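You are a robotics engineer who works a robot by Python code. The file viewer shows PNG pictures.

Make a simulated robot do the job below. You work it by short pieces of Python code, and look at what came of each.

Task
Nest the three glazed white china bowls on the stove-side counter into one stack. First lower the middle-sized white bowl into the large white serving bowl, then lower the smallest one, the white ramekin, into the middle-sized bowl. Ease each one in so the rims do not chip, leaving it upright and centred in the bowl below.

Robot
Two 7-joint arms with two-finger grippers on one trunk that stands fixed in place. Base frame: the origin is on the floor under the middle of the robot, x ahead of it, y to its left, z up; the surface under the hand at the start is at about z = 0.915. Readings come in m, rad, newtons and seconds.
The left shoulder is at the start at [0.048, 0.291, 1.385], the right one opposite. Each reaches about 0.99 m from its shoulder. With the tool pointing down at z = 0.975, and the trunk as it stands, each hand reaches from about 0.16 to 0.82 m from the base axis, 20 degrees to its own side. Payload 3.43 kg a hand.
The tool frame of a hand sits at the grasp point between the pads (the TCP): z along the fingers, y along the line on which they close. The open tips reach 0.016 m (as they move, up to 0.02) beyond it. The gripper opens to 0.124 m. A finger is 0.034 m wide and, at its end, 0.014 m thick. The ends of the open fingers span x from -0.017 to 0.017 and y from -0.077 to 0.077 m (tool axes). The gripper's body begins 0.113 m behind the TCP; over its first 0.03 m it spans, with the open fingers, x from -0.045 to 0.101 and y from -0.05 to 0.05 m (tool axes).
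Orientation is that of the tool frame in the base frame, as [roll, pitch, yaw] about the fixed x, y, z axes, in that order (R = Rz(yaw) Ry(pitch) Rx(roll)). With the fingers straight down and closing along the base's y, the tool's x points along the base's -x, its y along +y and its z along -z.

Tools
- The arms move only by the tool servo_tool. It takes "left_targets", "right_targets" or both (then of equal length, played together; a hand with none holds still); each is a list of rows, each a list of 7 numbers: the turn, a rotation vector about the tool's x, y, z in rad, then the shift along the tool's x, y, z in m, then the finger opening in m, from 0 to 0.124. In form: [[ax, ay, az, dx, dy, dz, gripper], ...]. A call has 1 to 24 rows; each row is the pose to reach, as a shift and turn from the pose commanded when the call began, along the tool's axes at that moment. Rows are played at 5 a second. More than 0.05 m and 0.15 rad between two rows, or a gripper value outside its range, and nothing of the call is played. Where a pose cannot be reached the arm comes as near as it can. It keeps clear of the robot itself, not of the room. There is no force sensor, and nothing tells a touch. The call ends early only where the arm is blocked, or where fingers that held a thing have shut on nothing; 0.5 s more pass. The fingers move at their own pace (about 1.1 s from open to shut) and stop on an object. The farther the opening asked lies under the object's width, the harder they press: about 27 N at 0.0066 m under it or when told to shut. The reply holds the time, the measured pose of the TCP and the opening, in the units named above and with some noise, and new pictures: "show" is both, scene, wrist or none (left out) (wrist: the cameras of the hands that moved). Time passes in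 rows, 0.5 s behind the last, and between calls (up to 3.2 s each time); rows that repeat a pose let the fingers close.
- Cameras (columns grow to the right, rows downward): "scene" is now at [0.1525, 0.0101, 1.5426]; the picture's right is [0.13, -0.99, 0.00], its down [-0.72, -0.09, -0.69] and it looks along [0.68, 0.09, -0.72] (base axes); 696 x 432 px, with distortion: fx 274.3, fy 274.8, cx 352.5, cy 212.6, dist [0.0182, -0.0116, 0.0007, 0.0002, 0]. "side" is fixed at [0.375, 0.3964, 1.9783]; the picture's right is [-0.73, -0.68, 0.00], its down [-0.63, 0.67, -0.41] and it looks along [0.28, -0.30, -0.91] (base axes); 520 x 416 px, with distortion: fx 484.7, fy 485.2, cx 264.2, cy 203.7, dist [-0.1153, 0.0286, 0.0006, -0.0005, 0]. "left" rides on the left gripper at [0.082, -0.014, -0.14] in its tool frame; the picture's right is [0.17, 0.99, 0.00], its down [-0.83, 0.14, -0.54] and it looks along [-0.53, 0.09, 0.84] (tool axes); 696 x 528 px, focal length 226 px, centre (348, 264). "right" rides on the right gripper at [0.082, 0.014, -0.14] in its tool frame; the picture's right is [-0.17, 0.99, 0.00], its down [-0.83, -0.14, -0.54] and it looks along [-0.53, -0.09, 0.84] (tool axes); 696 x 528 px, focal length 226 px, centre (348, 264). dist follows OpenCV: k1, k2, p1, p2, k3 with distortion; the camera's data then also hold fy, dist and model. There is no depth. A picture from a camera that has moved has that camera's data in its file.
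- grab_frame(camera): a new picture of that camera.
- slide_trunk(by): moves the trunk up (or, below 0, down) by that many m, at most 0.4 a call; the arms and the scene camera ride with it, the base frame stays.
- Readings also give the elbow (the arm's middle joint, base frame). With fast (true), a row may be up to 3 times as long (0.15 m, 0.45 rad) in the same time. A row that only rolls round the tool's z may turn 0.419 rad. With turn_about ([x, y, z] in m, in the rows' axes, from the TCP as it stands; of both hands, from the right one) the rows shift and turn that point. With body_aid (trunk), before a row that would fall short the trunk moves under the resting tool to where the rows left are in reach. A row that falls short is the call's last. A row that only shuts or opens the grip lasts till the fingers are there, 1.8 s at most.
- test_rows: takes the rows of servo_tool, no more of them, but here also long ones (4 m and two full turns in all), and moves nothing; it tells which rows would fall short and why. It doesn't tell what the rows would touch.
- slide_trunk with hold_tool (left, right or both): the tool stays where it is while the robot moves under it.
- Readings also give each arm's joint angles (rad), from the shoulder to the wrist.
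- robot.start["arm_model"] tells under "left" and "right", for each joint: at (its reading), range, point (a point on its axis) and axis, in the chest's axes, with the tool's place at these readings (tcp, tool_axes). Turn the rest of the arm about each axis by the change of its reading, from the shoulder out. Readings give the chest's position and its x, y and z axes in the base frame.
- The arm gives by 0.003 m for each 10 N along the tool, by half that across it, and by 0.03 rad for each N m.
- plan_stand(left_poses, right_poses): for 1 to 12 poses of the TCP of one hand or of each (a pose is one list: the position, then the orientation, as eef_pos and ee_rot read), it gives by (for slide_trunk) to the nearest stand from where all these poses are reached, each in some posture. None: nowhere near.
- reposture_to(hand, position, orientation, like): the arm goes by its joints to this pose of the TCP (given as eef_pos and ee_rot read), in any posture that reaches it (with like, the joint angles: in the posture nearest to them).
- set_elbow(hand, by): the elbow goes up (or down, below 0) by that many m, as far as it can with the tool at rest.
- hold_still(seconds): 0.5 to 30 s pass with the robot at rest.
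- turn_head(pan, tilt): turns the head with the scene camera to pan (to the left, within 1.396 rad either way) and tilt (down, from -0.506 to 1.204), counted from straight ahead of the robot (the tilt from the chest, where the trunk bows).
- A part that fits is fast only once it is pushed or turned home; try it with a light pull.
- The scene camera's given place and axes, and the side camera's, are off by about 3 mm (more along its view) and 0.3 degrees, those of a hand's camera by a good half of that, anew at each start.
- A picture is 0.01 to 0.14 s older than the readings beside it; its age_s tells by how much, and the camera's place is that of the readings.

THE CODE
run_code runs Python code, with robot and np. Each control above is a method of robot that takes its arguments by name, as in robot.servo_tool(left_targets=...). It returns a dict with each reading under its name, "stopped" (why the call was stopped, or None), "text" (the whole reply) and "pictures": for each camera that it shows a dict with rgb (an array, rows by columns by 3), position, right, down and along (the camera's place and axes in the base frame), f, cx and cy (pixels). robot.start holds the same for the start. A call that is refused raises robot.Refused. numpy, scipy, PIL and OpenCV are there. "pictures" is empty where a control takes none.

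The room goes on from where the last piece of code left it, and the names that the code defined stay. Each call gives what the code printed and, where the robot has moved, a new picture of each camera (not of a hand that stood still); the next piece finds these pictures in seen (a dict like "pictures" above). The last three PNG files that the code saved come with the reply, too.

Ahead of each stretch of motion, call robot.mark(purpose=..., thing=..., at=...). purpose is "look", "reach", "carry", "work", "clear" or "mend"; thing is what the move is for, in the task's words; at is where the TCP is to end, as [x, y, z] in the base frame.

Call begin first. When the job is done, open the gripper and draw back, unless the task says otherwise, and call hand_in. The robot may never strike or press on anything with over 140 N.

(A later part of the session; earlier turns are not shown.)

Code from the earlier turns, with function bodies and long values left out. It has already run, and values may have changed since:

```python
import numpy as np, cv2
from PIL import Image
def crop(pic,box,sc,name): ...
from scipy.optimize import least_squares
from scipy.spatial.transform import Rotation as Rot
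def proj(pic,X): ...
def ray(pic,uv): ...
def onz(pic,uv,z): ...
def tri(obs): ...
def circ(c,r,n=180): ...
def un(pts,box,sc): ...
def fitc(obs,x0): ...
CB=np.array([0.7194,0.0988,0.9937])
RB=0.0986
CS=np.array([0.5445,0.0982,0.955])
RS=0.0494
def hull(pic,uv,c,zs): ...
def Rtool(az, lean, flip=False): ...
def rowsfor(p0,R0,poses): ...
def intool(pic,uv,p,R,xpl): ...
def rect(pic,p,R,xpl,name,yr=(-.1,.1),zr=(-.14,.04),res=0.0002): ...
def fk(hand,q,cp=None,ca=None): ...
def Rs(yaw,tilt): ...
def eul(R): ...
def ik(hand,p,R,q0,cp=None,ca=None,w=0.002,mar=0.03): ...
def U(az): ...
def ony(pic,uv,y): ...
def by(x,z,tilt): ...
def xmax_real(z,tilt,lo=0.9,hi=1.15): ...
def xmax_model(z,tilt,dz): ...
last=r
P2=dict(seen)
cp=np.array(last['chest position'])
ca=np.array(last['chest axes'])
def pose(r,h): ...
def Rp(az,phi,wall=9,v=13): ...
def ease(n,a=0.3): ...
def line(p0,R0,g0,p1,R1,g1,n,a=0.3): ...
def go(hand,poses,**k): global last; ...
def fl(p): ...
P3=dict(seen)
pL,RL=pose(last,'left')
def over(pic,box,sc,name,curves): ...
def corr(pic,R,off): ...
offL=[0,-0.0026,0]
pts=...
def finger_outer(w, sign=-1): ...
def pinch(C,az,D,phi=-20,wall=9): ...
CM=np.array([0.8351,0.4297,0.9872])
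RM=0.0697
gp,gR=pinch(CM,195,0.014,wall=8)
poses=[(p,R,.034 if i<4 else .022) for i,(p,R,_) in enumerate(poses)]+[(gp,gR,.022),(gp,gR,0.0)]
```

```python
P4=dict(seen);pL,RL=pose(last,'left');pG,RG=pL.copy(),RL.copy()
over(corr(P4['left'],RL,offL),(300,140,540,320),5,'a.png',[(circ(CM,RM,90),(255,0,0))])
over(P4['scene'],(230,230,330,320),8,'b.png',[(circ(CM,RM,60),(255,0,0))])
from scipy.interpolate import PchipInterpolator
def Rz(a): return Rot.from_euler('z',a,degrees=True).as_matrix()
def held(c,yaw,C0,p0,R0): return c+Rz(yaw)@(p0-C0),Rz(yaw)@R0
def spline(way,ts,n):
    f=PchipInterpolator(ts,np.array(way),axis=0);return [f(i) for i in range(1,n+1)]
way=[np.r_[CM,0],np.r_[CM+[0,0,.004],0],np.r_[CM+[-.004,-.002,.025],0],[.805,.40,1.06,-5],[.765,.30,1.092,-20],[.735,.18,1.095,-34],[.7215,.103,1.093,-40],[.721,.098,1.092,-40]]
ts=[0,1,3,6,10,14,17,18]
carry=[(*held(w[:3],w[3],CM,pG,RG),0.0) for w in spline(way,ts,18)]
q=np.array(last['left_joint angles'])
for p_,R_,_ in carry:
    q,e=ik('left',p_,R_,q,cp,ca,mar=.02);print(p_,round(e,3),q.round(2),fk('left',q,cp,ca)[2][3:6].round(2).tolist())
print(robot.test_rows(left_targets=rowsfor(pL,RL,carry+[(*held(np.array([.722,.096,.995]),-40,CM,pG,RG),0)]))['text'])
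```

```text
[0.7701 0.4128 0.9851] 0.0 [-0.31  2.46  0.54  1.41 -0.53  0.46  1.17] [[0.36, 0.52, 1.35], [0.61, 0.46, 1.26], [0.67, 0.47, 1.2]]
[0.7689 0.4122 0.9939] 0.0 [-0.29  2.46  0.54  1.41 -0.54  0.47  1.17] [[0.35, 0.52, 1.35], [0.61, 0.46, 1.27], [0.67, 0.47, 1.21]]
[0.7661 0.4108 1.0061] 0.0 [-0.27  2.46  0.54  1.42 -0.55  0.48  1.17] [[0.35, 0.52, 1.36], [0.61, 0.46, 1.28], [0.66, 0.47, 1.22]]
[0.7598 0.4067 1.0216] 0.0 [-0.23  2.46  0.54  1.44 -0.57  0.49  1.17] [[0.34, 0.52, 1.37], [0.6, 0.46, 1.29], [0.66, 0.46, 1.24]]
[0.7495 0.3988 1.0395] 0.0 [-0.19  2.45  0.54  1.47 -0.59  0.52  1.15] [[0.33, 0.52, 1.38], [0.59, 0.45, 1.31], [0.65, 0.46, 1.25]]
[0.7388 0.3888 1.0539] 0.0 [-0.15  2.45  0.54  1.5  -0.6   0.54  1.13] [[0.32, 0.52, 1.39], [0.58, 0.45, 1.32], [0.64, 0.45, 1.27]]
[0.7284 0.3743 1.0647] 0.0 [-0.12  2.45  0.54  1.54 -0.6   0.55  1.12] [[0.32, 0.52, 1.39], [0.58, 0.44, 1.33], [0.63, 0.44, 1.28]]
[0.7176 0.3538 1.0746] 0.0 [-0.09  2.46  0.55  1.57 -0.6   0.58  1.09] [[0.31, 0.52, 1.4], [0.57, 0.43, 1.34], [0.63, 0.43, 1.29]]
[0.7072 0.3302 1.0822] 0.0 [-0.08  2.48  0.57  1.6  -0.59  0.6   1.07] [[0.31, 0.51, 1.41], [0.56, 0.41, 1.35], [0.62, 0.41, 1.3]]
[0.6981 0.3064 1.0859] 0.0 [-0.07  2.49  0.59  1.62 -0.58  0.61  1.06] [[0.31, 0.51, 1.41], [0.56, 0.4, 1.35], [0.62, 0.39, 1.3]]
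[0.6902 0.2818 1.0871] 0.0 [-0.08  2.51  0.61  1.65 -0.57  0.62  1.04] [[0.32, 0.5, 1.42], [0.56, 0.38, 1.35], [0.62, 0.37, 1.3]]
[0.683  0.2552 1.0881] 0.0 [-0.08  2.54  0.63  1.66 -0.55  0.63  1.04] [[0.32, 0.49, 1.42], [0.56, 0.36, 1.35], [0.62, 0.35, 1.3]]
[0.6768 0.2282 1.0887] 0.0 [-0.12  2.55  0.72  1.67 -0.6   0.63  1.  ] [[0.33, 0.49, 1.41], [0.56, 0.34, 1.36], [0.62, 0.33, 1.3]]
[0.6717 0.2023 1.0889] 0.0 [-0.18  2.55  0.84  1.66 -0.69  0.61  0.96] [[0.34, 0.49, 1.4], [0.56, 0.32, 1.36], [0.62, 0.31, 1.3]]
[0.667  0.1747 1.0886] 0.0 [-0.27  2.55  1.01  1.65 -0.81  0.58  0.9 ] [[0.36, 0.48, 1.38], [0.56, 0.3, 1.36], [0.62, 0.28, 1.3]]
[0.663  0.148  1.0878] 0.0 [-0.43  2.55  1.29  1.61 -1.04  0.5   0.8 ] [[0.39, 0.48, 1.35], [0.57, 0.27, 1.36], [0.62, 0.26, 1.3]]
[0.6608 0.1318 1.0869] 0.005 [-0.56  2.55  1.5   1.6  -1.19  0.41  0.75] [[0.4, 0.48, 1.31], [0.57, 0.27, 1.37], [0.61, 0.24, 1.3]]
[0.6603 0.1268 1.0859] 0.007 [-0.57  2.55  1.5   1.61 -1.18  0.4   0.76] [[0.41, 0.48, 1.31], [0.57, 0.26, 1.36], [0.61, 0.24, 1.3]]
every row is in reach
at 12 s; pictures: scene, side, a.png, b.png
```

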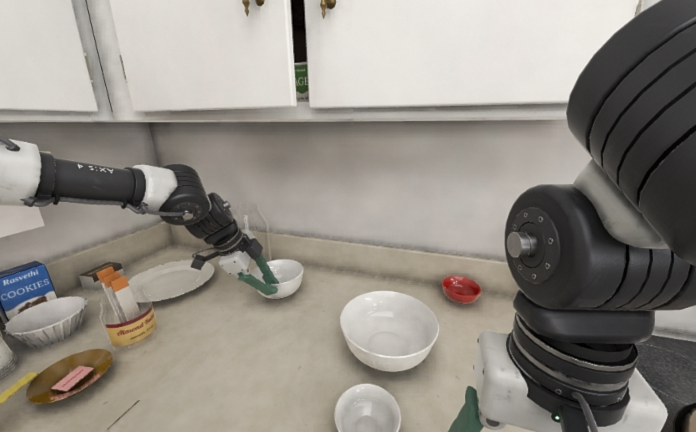

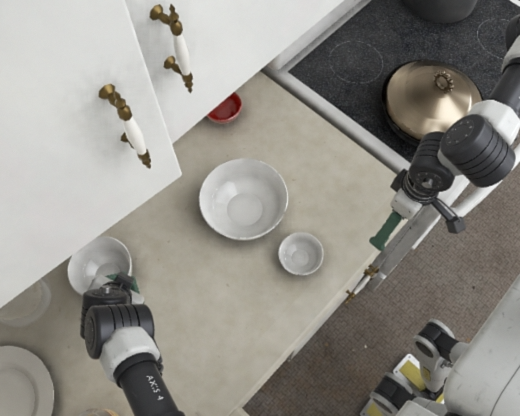

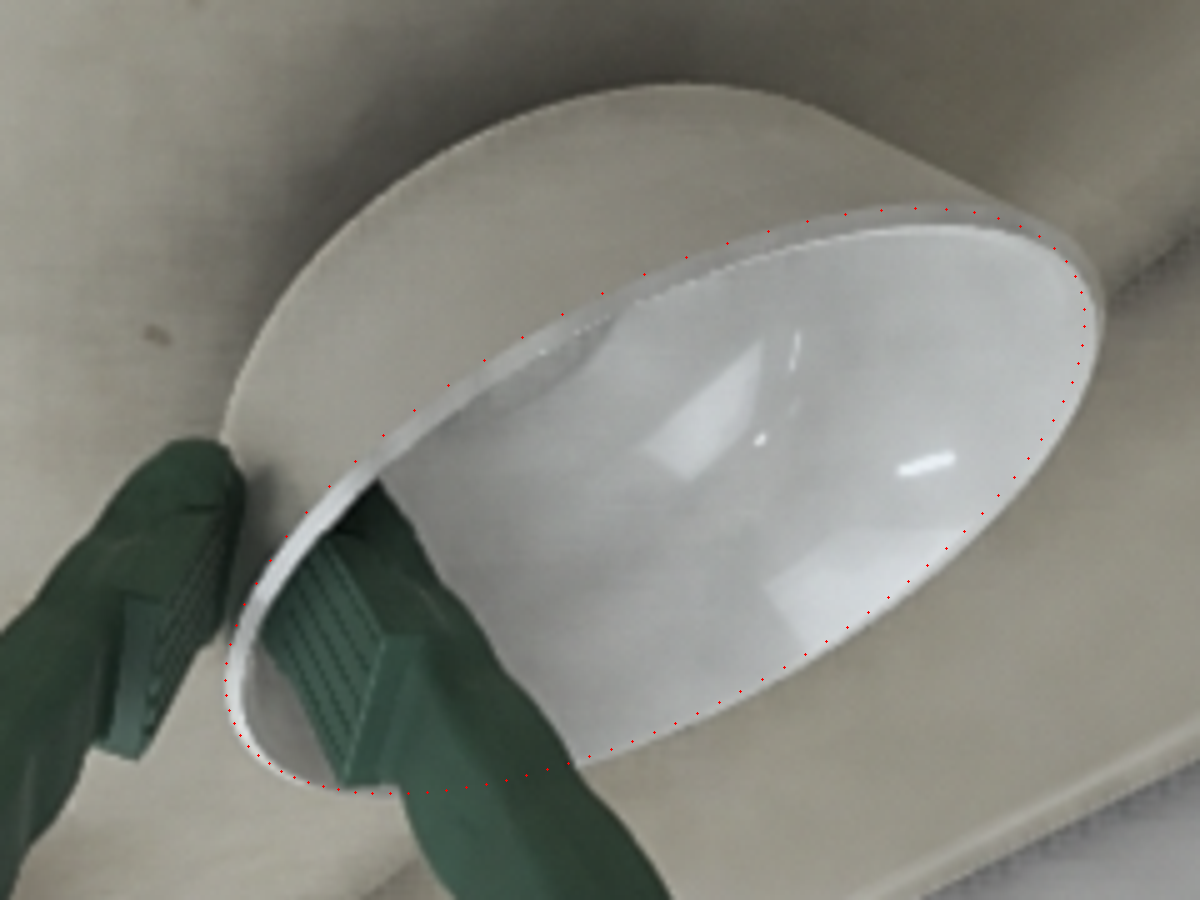

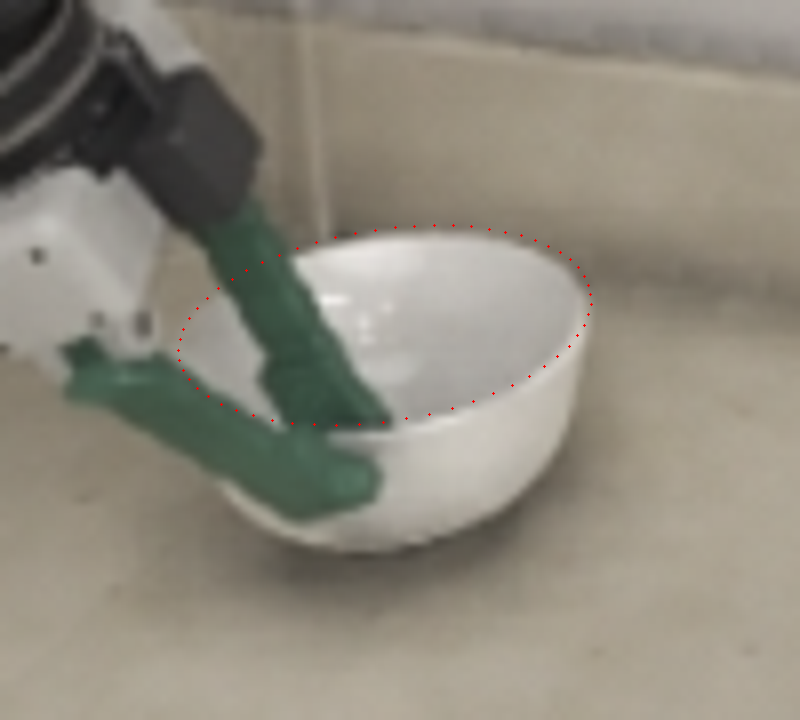

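```python
robot.mark(purpose="carry",thing="middle-sized white bowl",at=fl(held(np.array([.722,.096,.995]),-40,CM,pG,RG)[0]))
p1,R1=held(CM+[-.010,-.007,.03],-1,CM,pG,RG)
r=go('left',line(pL,RL,0,p1,R1,0,4,0.5),show='wrist')
A=r['pictures']['left']['rgb'];B=P4['left']['rgb']
im=np.stack([A[...,1],B[...,1],B[...,1]],-1)
crop({'rgb':im},(300,140,540,320),5,'a.png')
```

```text
stopped None t 13.2 pos [0.7577 0.4072 1.0106] err [-0.0021  0.0003 -0.0005] rot err [-0.0068  0.0007  0.0038] w 0.0078 
 q [-0.239, 2.445, 0.538, 1.463, -0.559, 0.464, 1.162] elbow [0.3419, 0.5248, 1.3655] chest [0.08, -0.0003, 1.1905]
at 13 s; pictures: scene, left, side, a.png
```

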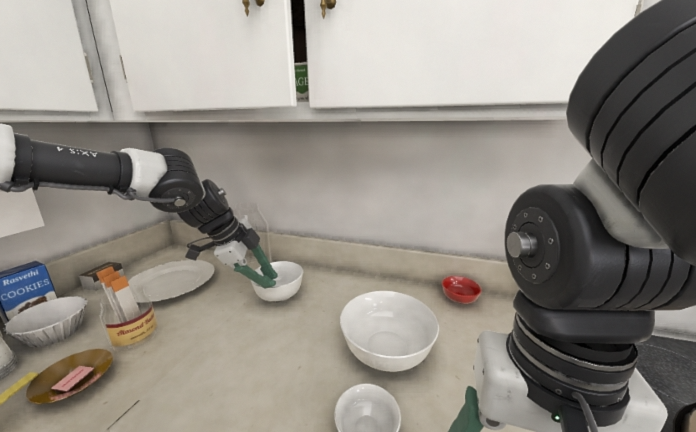

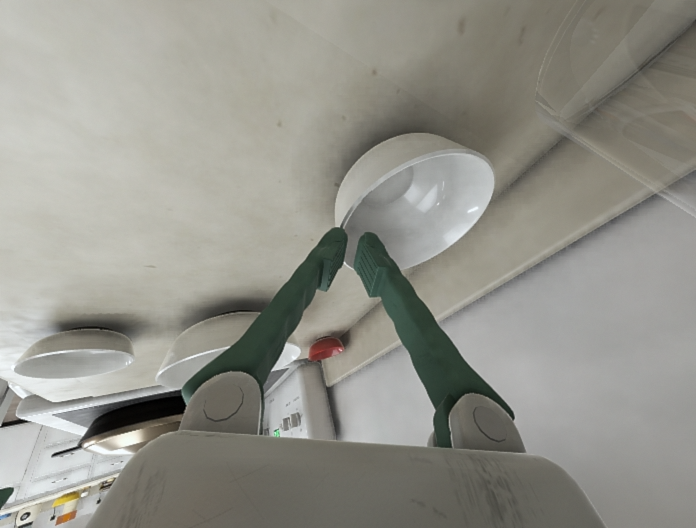

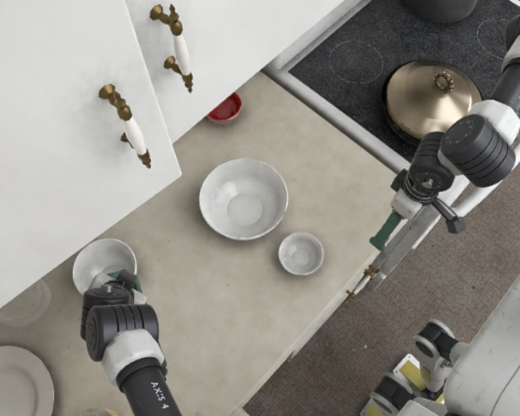

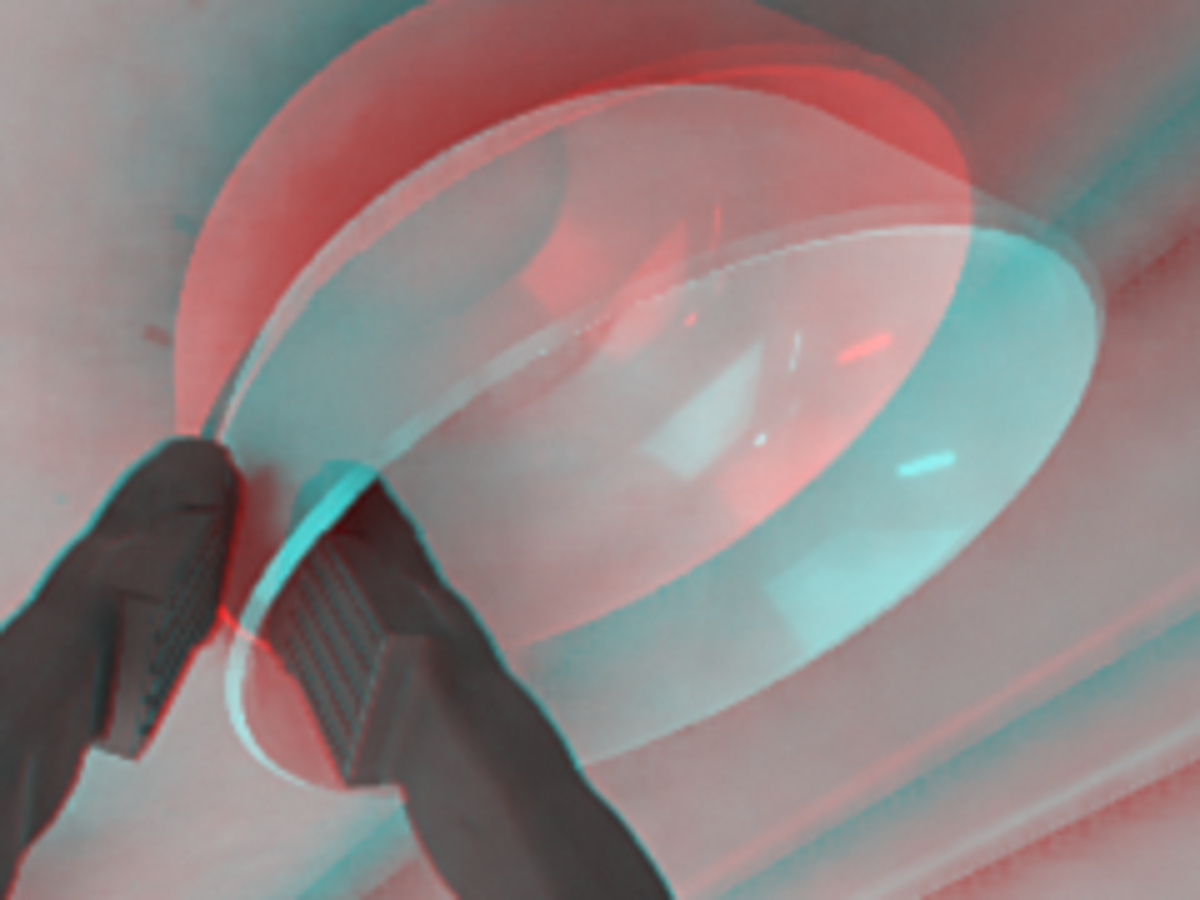

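```python
P5=dict(seen)
g1=robot.grab_frame(camera='left');print(g1['text'])
pL,RL=pose(last,'left')
over(corr(P5['left'],RL,offL),(300,120,520,310),5,'a.png',[(circ(CM,RM,90),(255,0,0))])
over(P5['scene'],(230,230,330,320),8,'b.png',[(circ(CM,RM,60),(255,0,0))])
over(P5['side'],(50,220,170,330),8,'c.png',[(circ(CM,RM,60),(255,0,0))])
```

```text
taken
at 13 s; pictures: a.png, b.png, c.png
```

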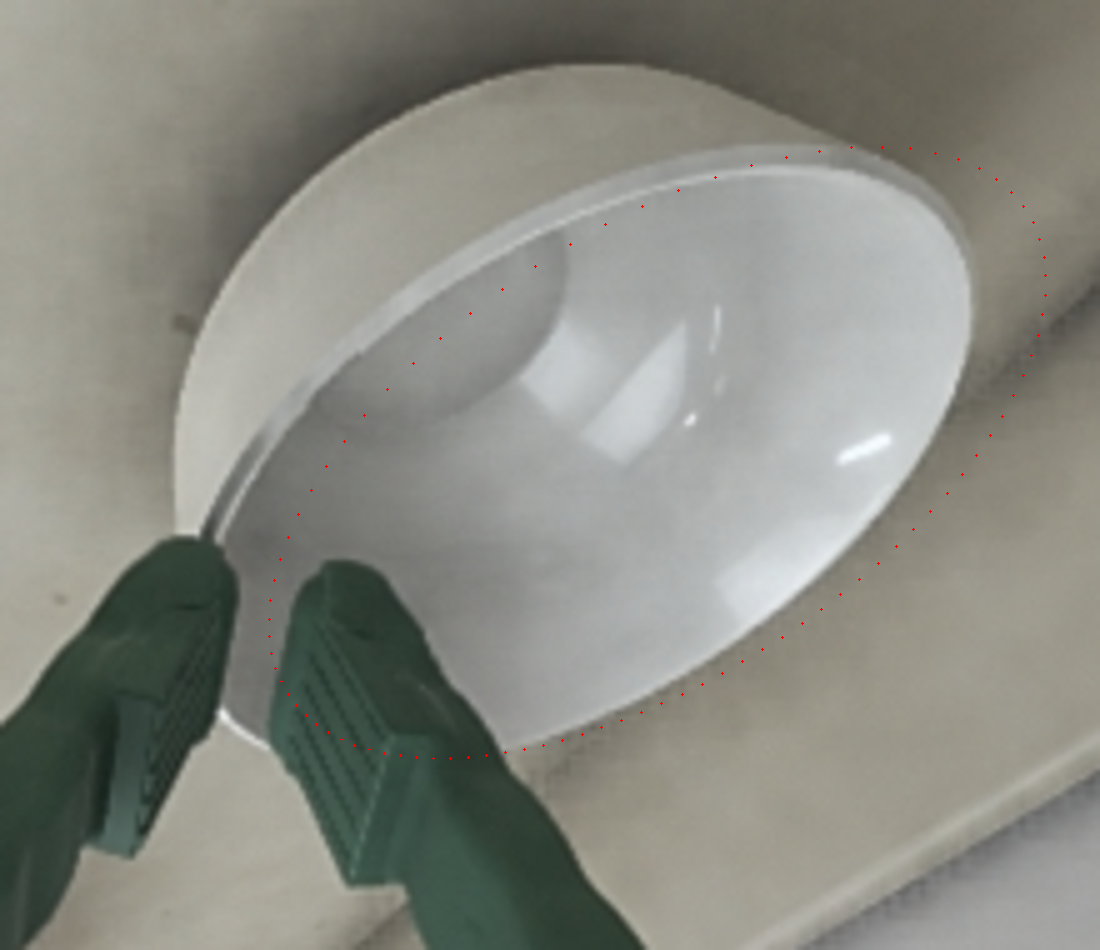

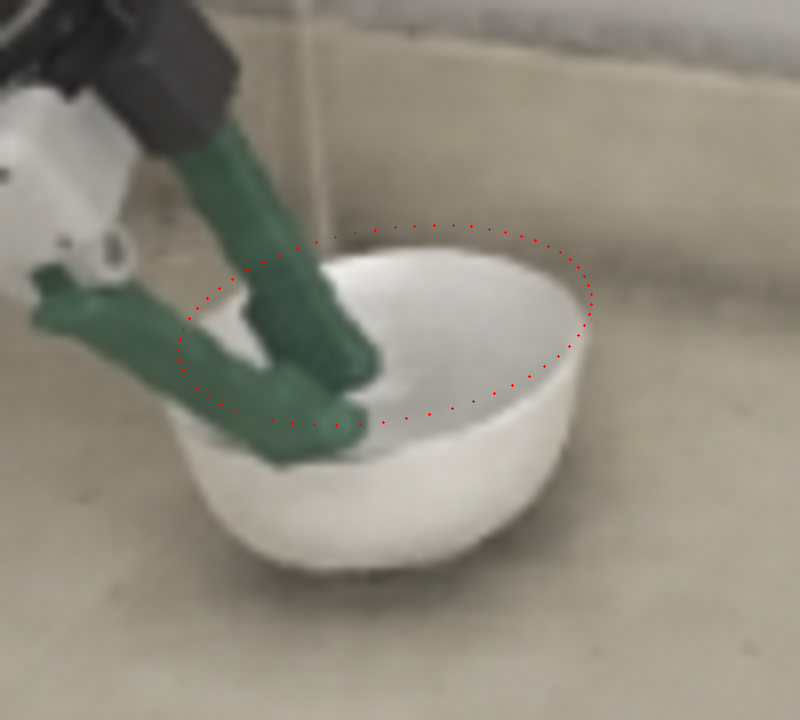

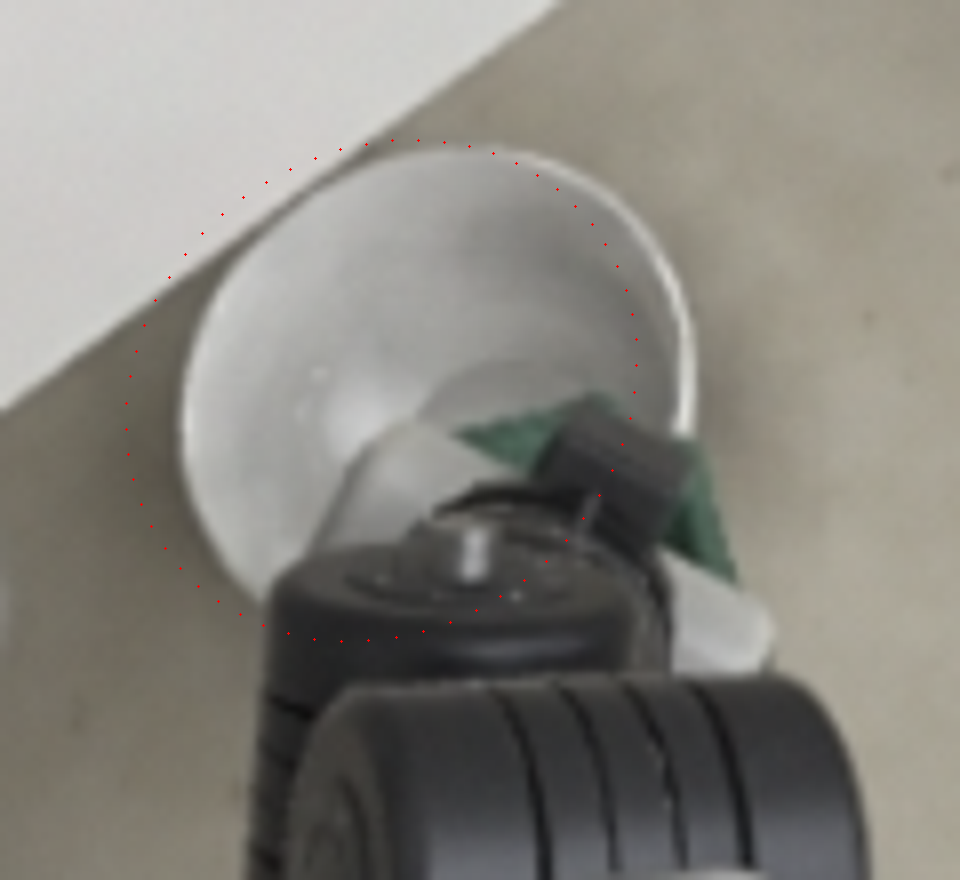

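```python
def fit_tilt(obs,c0,r):
    def res(p):
        n=np.array([p[3],p[4],1.]);n/=np.linalg.norm(n);o=[]
        for pic,uv in obs:
            dd=ray(pic,uv);t=((p[:3]-pic['position'])@n)/(dd@n);X=pic['position']+dd*t[:,None]
            o.append(np.linalg.norm(X-p[:3],axis=1)-r)
        return np.concatenate(o)
    s=least_squares(res,np.r_[c0,0,0]);return s.x[:3],np.degrees(s.x[3:]),s.fun.std()
o1=(corr(P5['left'],RL,offL),un([(200,530),(255,435),(330,357),(420,275),(520,216),(640,167),(780,144),(870,153),(935,195),(970,280),(955,390),(890,505),(800,592),(690,667),(560,735),(225,720)],(300,120),5))
o2=(P5['scene'],un([(330,260),(400,248),(480,251),(555,280),(586,325),(550,390),(470,435),(380,459),(200,440),(168,400)],(230,230),8))
o3=(P5['side'],un([(182,420),(205,310),(270,225),(360,166),(470,145),(580,175),(660,255),(696,370),(200,520),(250,590)],(50,220),8))
print(fit_tilt([o1,o2,o3],CM,RM));print(fit_tilt([o1],CM,RM));print(fitc([o1,o2,o3],np.r_[CM,.07]))
o0=(corr(P4['left'],RG,offL),un([(226,690),(248,595),(305,520),(390,436),(500,355),(640,283),(780,230),(920,206),(1030,222),(1085,260),(1103,330),(1070,440),(970,555),(820,660),(640,747),(370,796),(270,768)],(300,140),5))
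print('at grasp',fit_tilt([o0],CM,RM))
r=robot.hold_still(seconds=0.5);last=r;print(r['text'])
rect(corr(P5['left'],RL,offL),pL,RL,0.016,'a.png',yr=(-.04,.04),zr=(-.05,.03),res=0.0001)
rect(corr(P4['left'],RG,offL),pG,RG,0.016,'b.png',yr=(-.04,.04),zr=(-.05,.03),res=0.0001)
```

```text
(array([0.8223, 0.4228, 0.9848]), array([-1.4044,  0.2068]), np.float64(0.0018593649837048247))
(array([0.8207, 0.4253, 0.9878]), array([-0.059 ,  0.0702]), np.float64(0.0006341531930866913))
(array([0.8218, 0.4227, 0.9856, 0.0709]), np.float64(0.0019381203606033649))
at grasp (array([0.8337, 0.4314, 0.9899]), array([-0.773 , -0.7457]), np.float64(0.00042885891648254356))
clock: 13.8
left_eef_pos: [0.758, 0.4071, 1.0103]
left_ee_rot: [2.767, 0.341, 1.766]
left_gripper_width: 0.0
left_joint angles: [-0.241, 2.445, 0.538, 1.463, -0.559, 0.464, 1.162]
left_elbow: [0.3421, 0.5239, 1.3627]
right_eef_pos: [0.429, -0.0628, 1.0587]
right_ee_rot: [-3.142, 0.002, 3.141]
right_gripper_width: 0.124
right_joint angles: [2.719, 0.234, -1.532, 2.037, -1.463, 0.55, -2.868]
right_elbow: [0.4224, -0.348, 1.3771]
trunk travel left (down, up): [-0.332, 0.259]
chest position: [0.0801, -0.0003, 1.1905]
chest axes: [[0.8268, 0.0, -0.5625], [0.0, 1.0, 0.0], [0.5625, 0.0, 0.8268]]
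head pan, tilt: [0.298, 0.307]
at 14 s; pictures: scene, left, side, a.png, b.png
```

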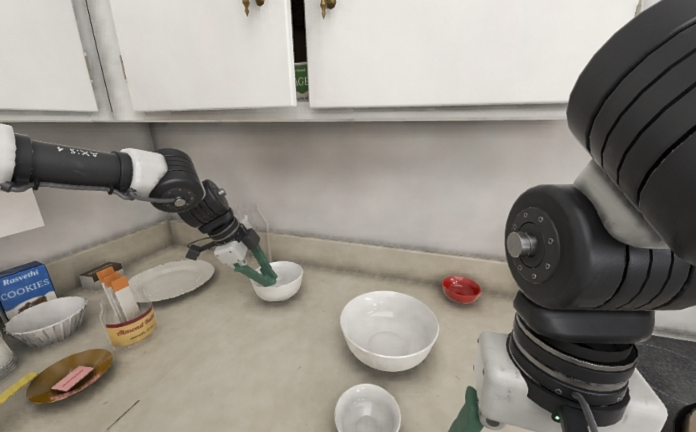

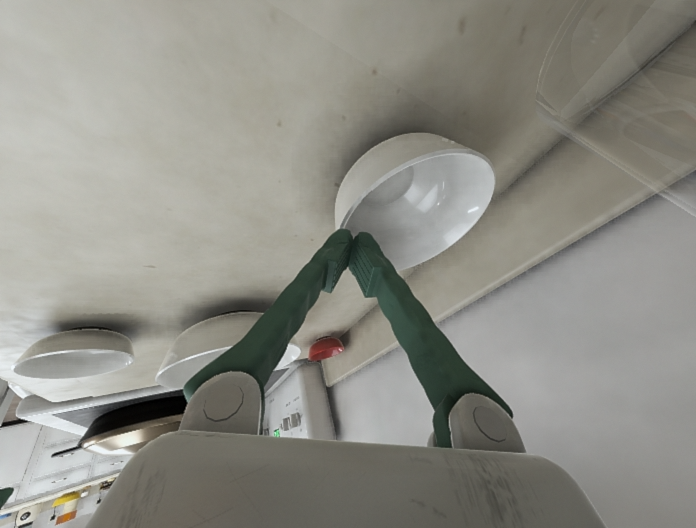

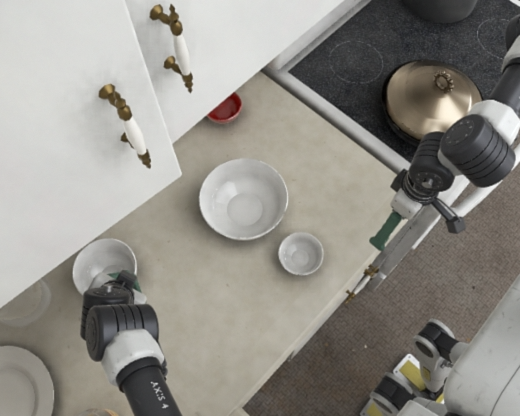

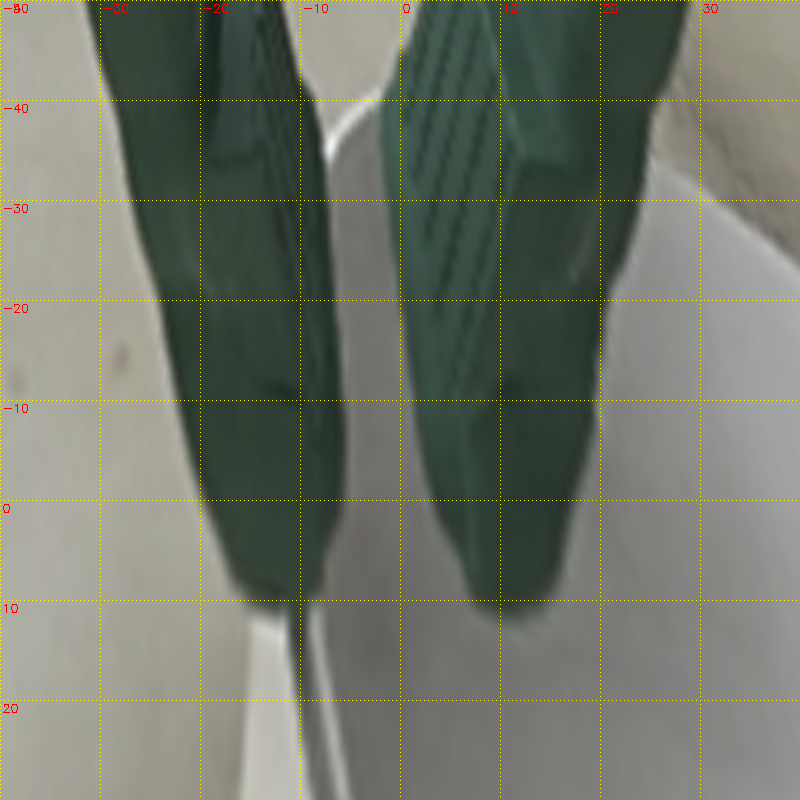

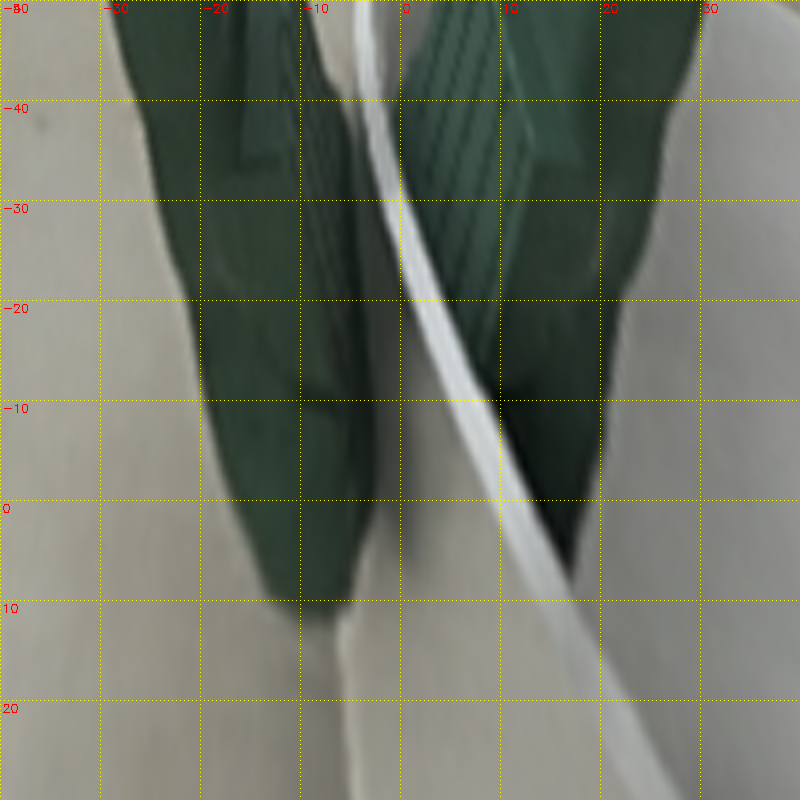

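```python
P6=dict(seen)
ims=[P4['left']['rgb'],A,P5['left']['rgb'],g1['pictures']['left']['rgb'],P6['left']['rgb']]
print([p['age_s'] for p in (P4['left'],P5['left'],g1['pictures']['left'],P6['left'])])
im=np.concatenate([i[200:310,305:395] for i in ims],1)
crop({'rgb':im},(0,0,450,110),3,'a.png')
pL,RL=pose(last,'left')
rect(corr(P6['left'],RL,offL),pL,RL,0.014,'b.png',yr=(-.04,.04),zr=(-.05,.03),res=0.0001)
crop(P2['scene'],(55,290,195,410),8,'c.png')
```

```text
[0.048, 0.018, 0.019, 0.03]
at 14 s; pictures: a.png, b.png, c.png
```

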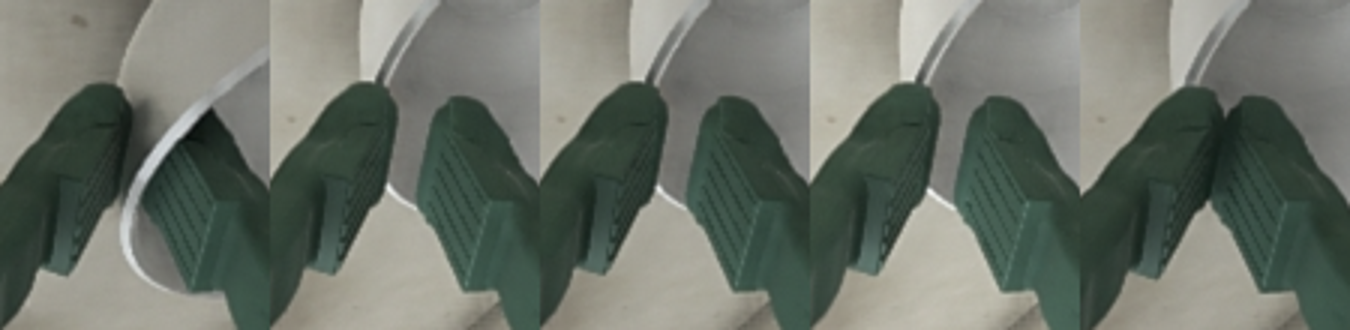

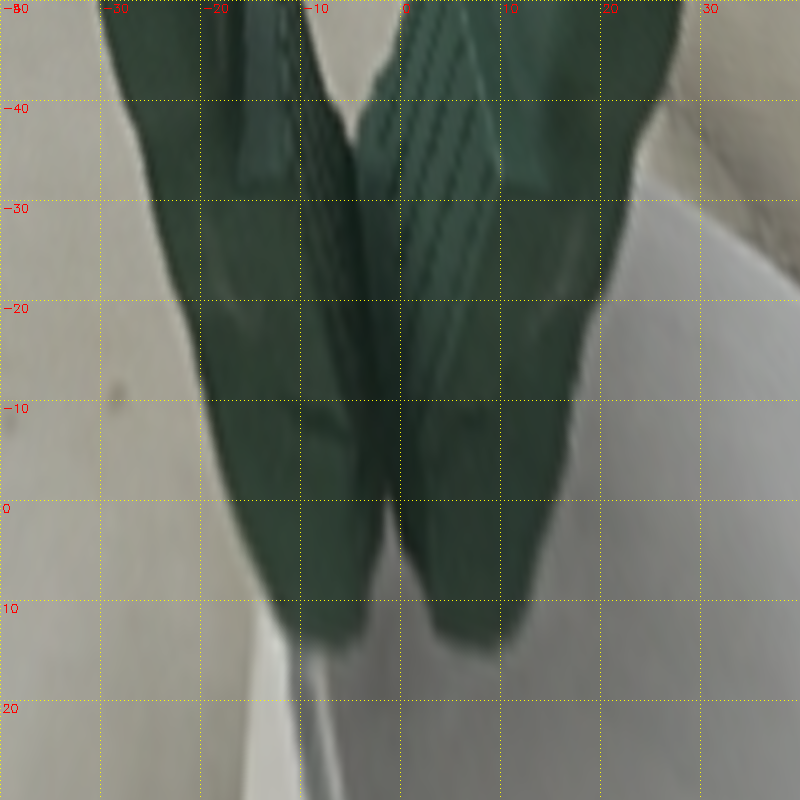

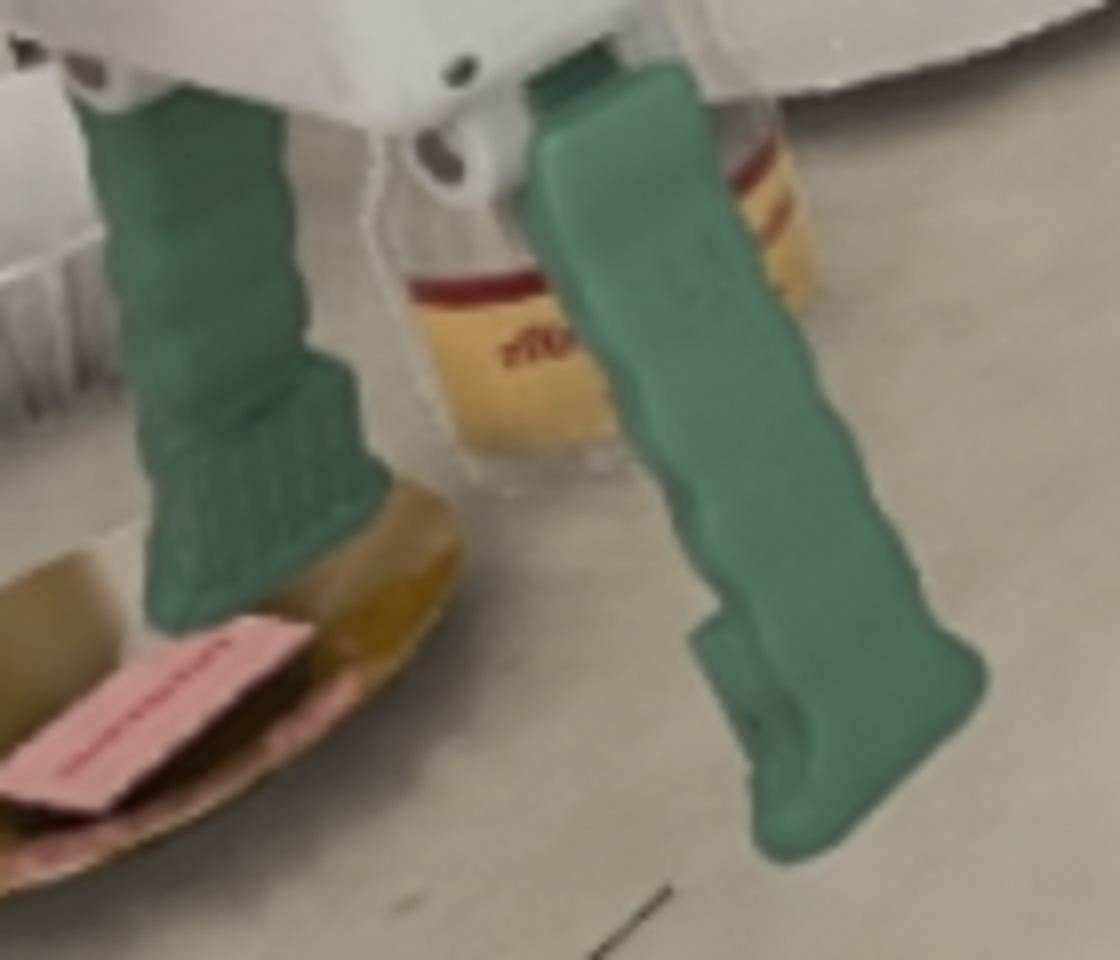

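```python
CM=np.array([0.8214,0.4247,0.9875])
gp,gR=pinch(CM,194,0.021,wall=9);gp=gp-U(194)*0.001
up=gp+np.array([0,0,.041])+U(194)*0.003
print(pL,up,gp)
poses=[((pL+up)/2+[0,0,.003],RL,0.0),(up+[0,0,.002],gR,.03),(up,gR,.03)]+line(up,gR,.03,gp,gR,.03,5,0.45)+[(gp,gR,.03),(gp,gR,0.),(gp,gR,0.)]
robot.mark(purpose="mend",thing="middle-sized white bowl",at=fl(gp))
r=go('left',poses)
```

```text
[0.758  0.4071 1.0103] [0.7527 0.4076 1.0153] [0.7556 0.4083 0.9743]
stopped stopped in row 1 (left hand): the held thing left the tool; the commanded pose is now the measured one t 14.4 pos [0.7549 0.407  1.014 ] err [-0.0007 -0.0013  0.0397] rot err [ 0.0167  0.0061 -0.0054] w 0.0 
 q [-0.232, 2.442, 0.536, 1.468, -0.564, 0.466, 1.162] elbow [0.3417, 0.5272, 1.3642] chest [0.08, -0.0003, 1.1905]
at 14 s; pictures: scene, side
```

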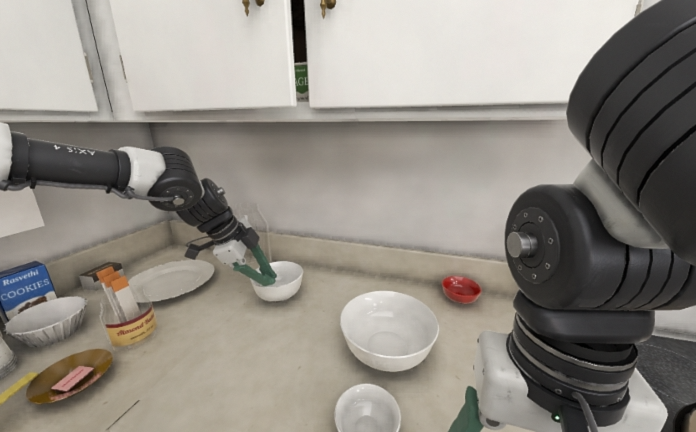

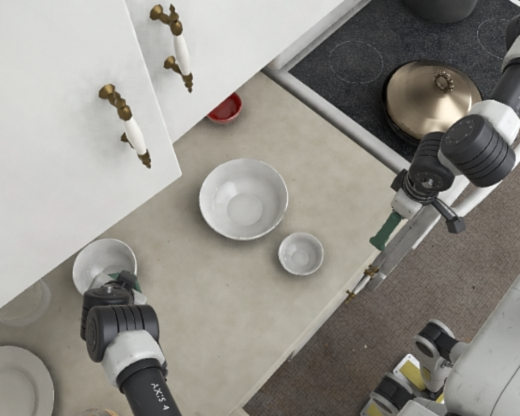

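```python
poses=[(up+[0,0,.002],gR,.03),(up,gR,.03)]+line(up,gR,.03,gp,gR,.03,5,0.45)+[(gp,gR,.03),(gp,gR,0.),(gp,gR,0.)]
r=go('left',poses)
```

```text
stopped None t 17.4 pos [0.7563 0.4091 0.9743] err [ 0.0007  0.0008 -0.    ] rot err [ 0.0023 -0.0059 -0.0052] w 0.006 
 q [-0.295, 2.416, 0.536, 1.494, -0.506, 0.386, 1.155] elbow [0.3435, 0.5332, 1.3461] chest [0.0801, -0.0003, 1.1905]
at 17 s; pictures: scene, left, side
```

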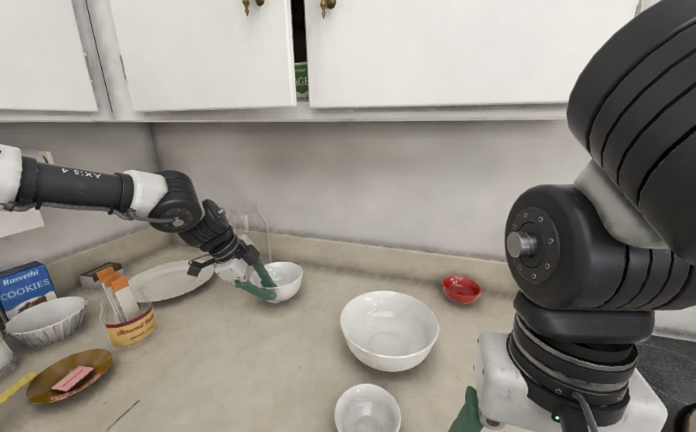

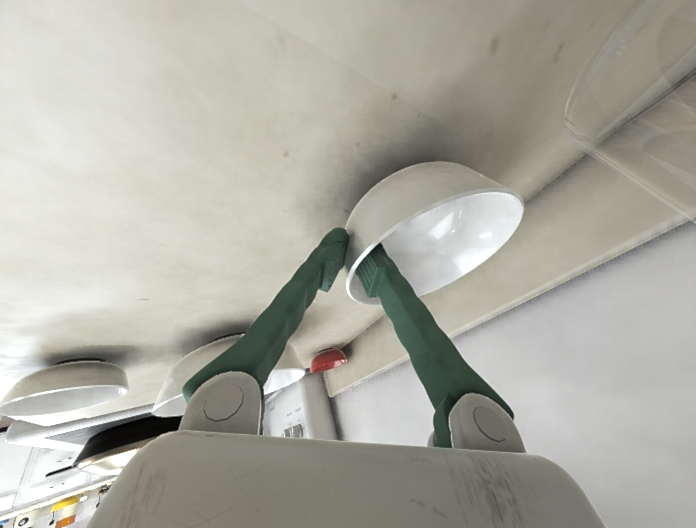

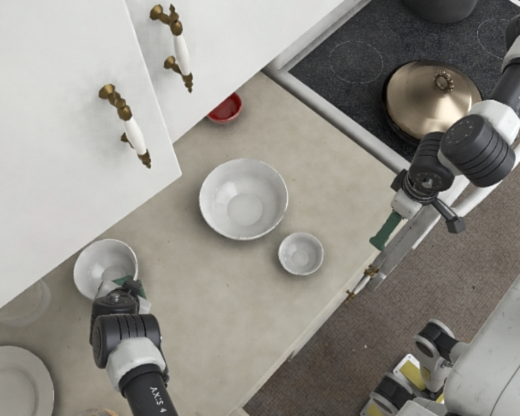

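```python
P7=dict(seen);pG,RG=pose(last,'left')
robot.mark(purpose="carry",thing="middle-sized white bowl",at=fl(held(np.array([.722,.096,.995]),-40,CM,pG,RG)[0]))
r=go('left',line(pG,RG,0,pG+[0,0,.012],RG,0,4,0.5),show='wrist')
def diff(A,B,box,sc,name):
    a=A[...,1].astype(float);b=B[...,1].astype(float);b=np.clip(b*a.mean()/b.mean(),0,255)
    crop({'rgb':np.stack([a,b,b],-1).astype(np.uint8)},box,sc,name)
diff(r['pictures']['left']['rgb'],P7['left']['rgb'],(300,130,540,320),5,'a.png')
```

```text
stopped None t 18.6 pos [0.7583 0.4089 0.9859] err [ 0.002  -0.0002 -0.0004] rot err [0.0003 0.0033 0.0024] w 0.006 
 q [-0.276, 2.419, 0.536, 1.492, -0.52, 0.403, 1.155] elbow [0.3422, 0.5305, 1.3515] chest [0.0803, -0.0002, 1.1905]
at 19 s; pictures: scene, left, side, a.png
```

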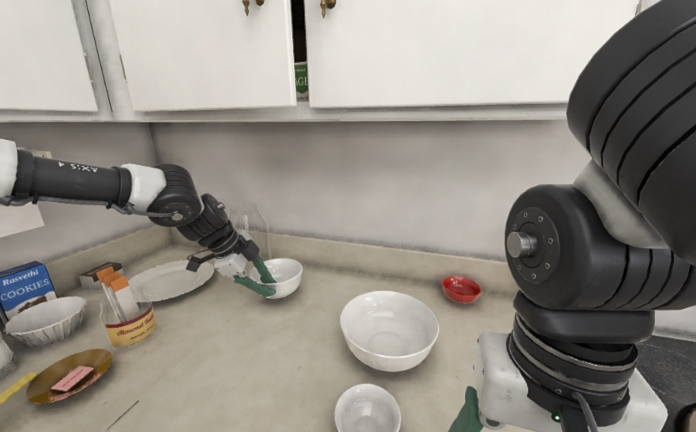

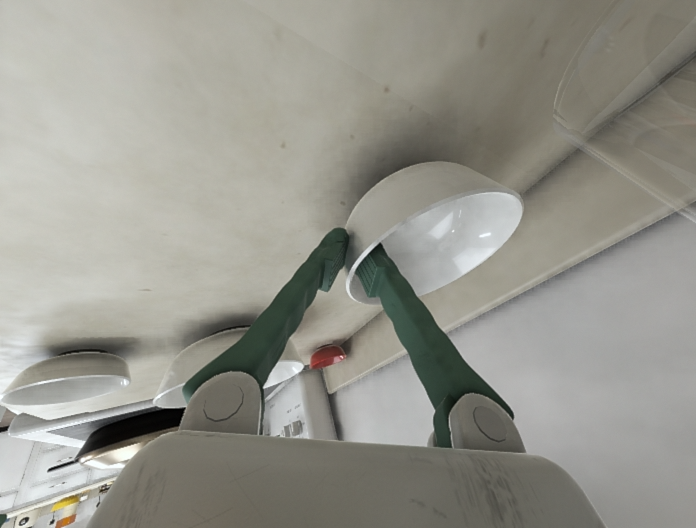

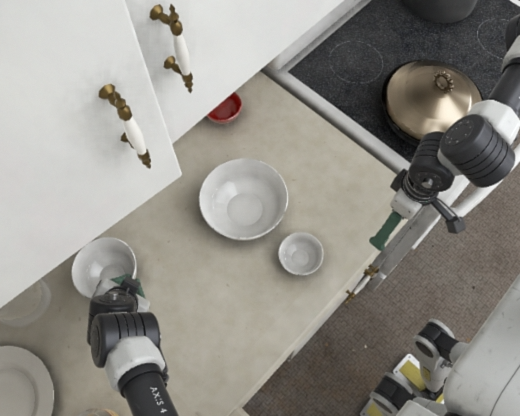

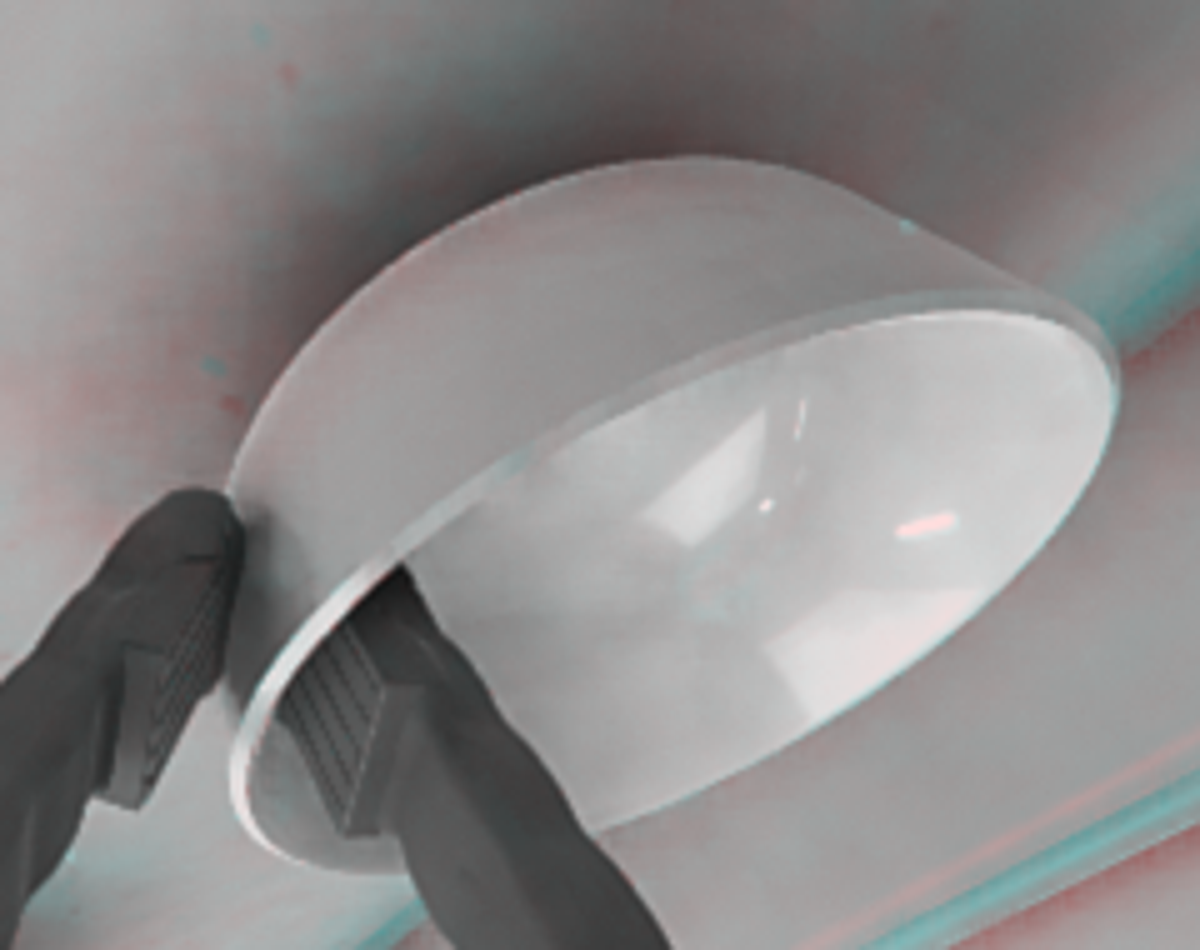

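```python
pL,RL=pose(last,'left')
CM=CM+[0.001,0.0005,0]
c0=CM+(pL-pG)
way=[np.r_[c0,0],np.r_[c0+[-.001,-.003,.002],0],[.805,.385,1.018,-4],[.775,.305,1.052,-17],[.748,.225,1.083,-29],[.729,.145,1.085,-37],[.7215,.103,1.072,-40],[.7205,.098,1.058,-40],[.7205,.098,1.055,-40]]
ts=[0,1,4,7.5,11,14.5,18,20,21]
carry=[(*held(w[:3],w[3],CM,pG,RG),0.0) for w in spline(way,ts,21)]
t=robot.test_rows(left_targets=rowsfor(pL,RL,carry))['text'];print(t)
if t.startswith('every'):
    r=go('left',carry,show='wrist')
    diff(r['pictures']['left']['rgb'],P7['left']['rgb'],(300,130,540,320),4,'a.png')
```

```text
every row is in reach
stopped None t 23.1 pos [0.6574 0.1279 1.0424] err [-0.0021 -0.0003  0.0006] rot err [-0.0014  0.006   0.0013] w 0.006 
 q [-0.431, 2.56, 1.15, 1.698, -0.84, 0.44, 0.866] elbow [0.394, 0.4781, 1.3445] chest [0.0803, -0.0003, 1.1906]
at 23 s; pictures: scene, left, side, a.png
```

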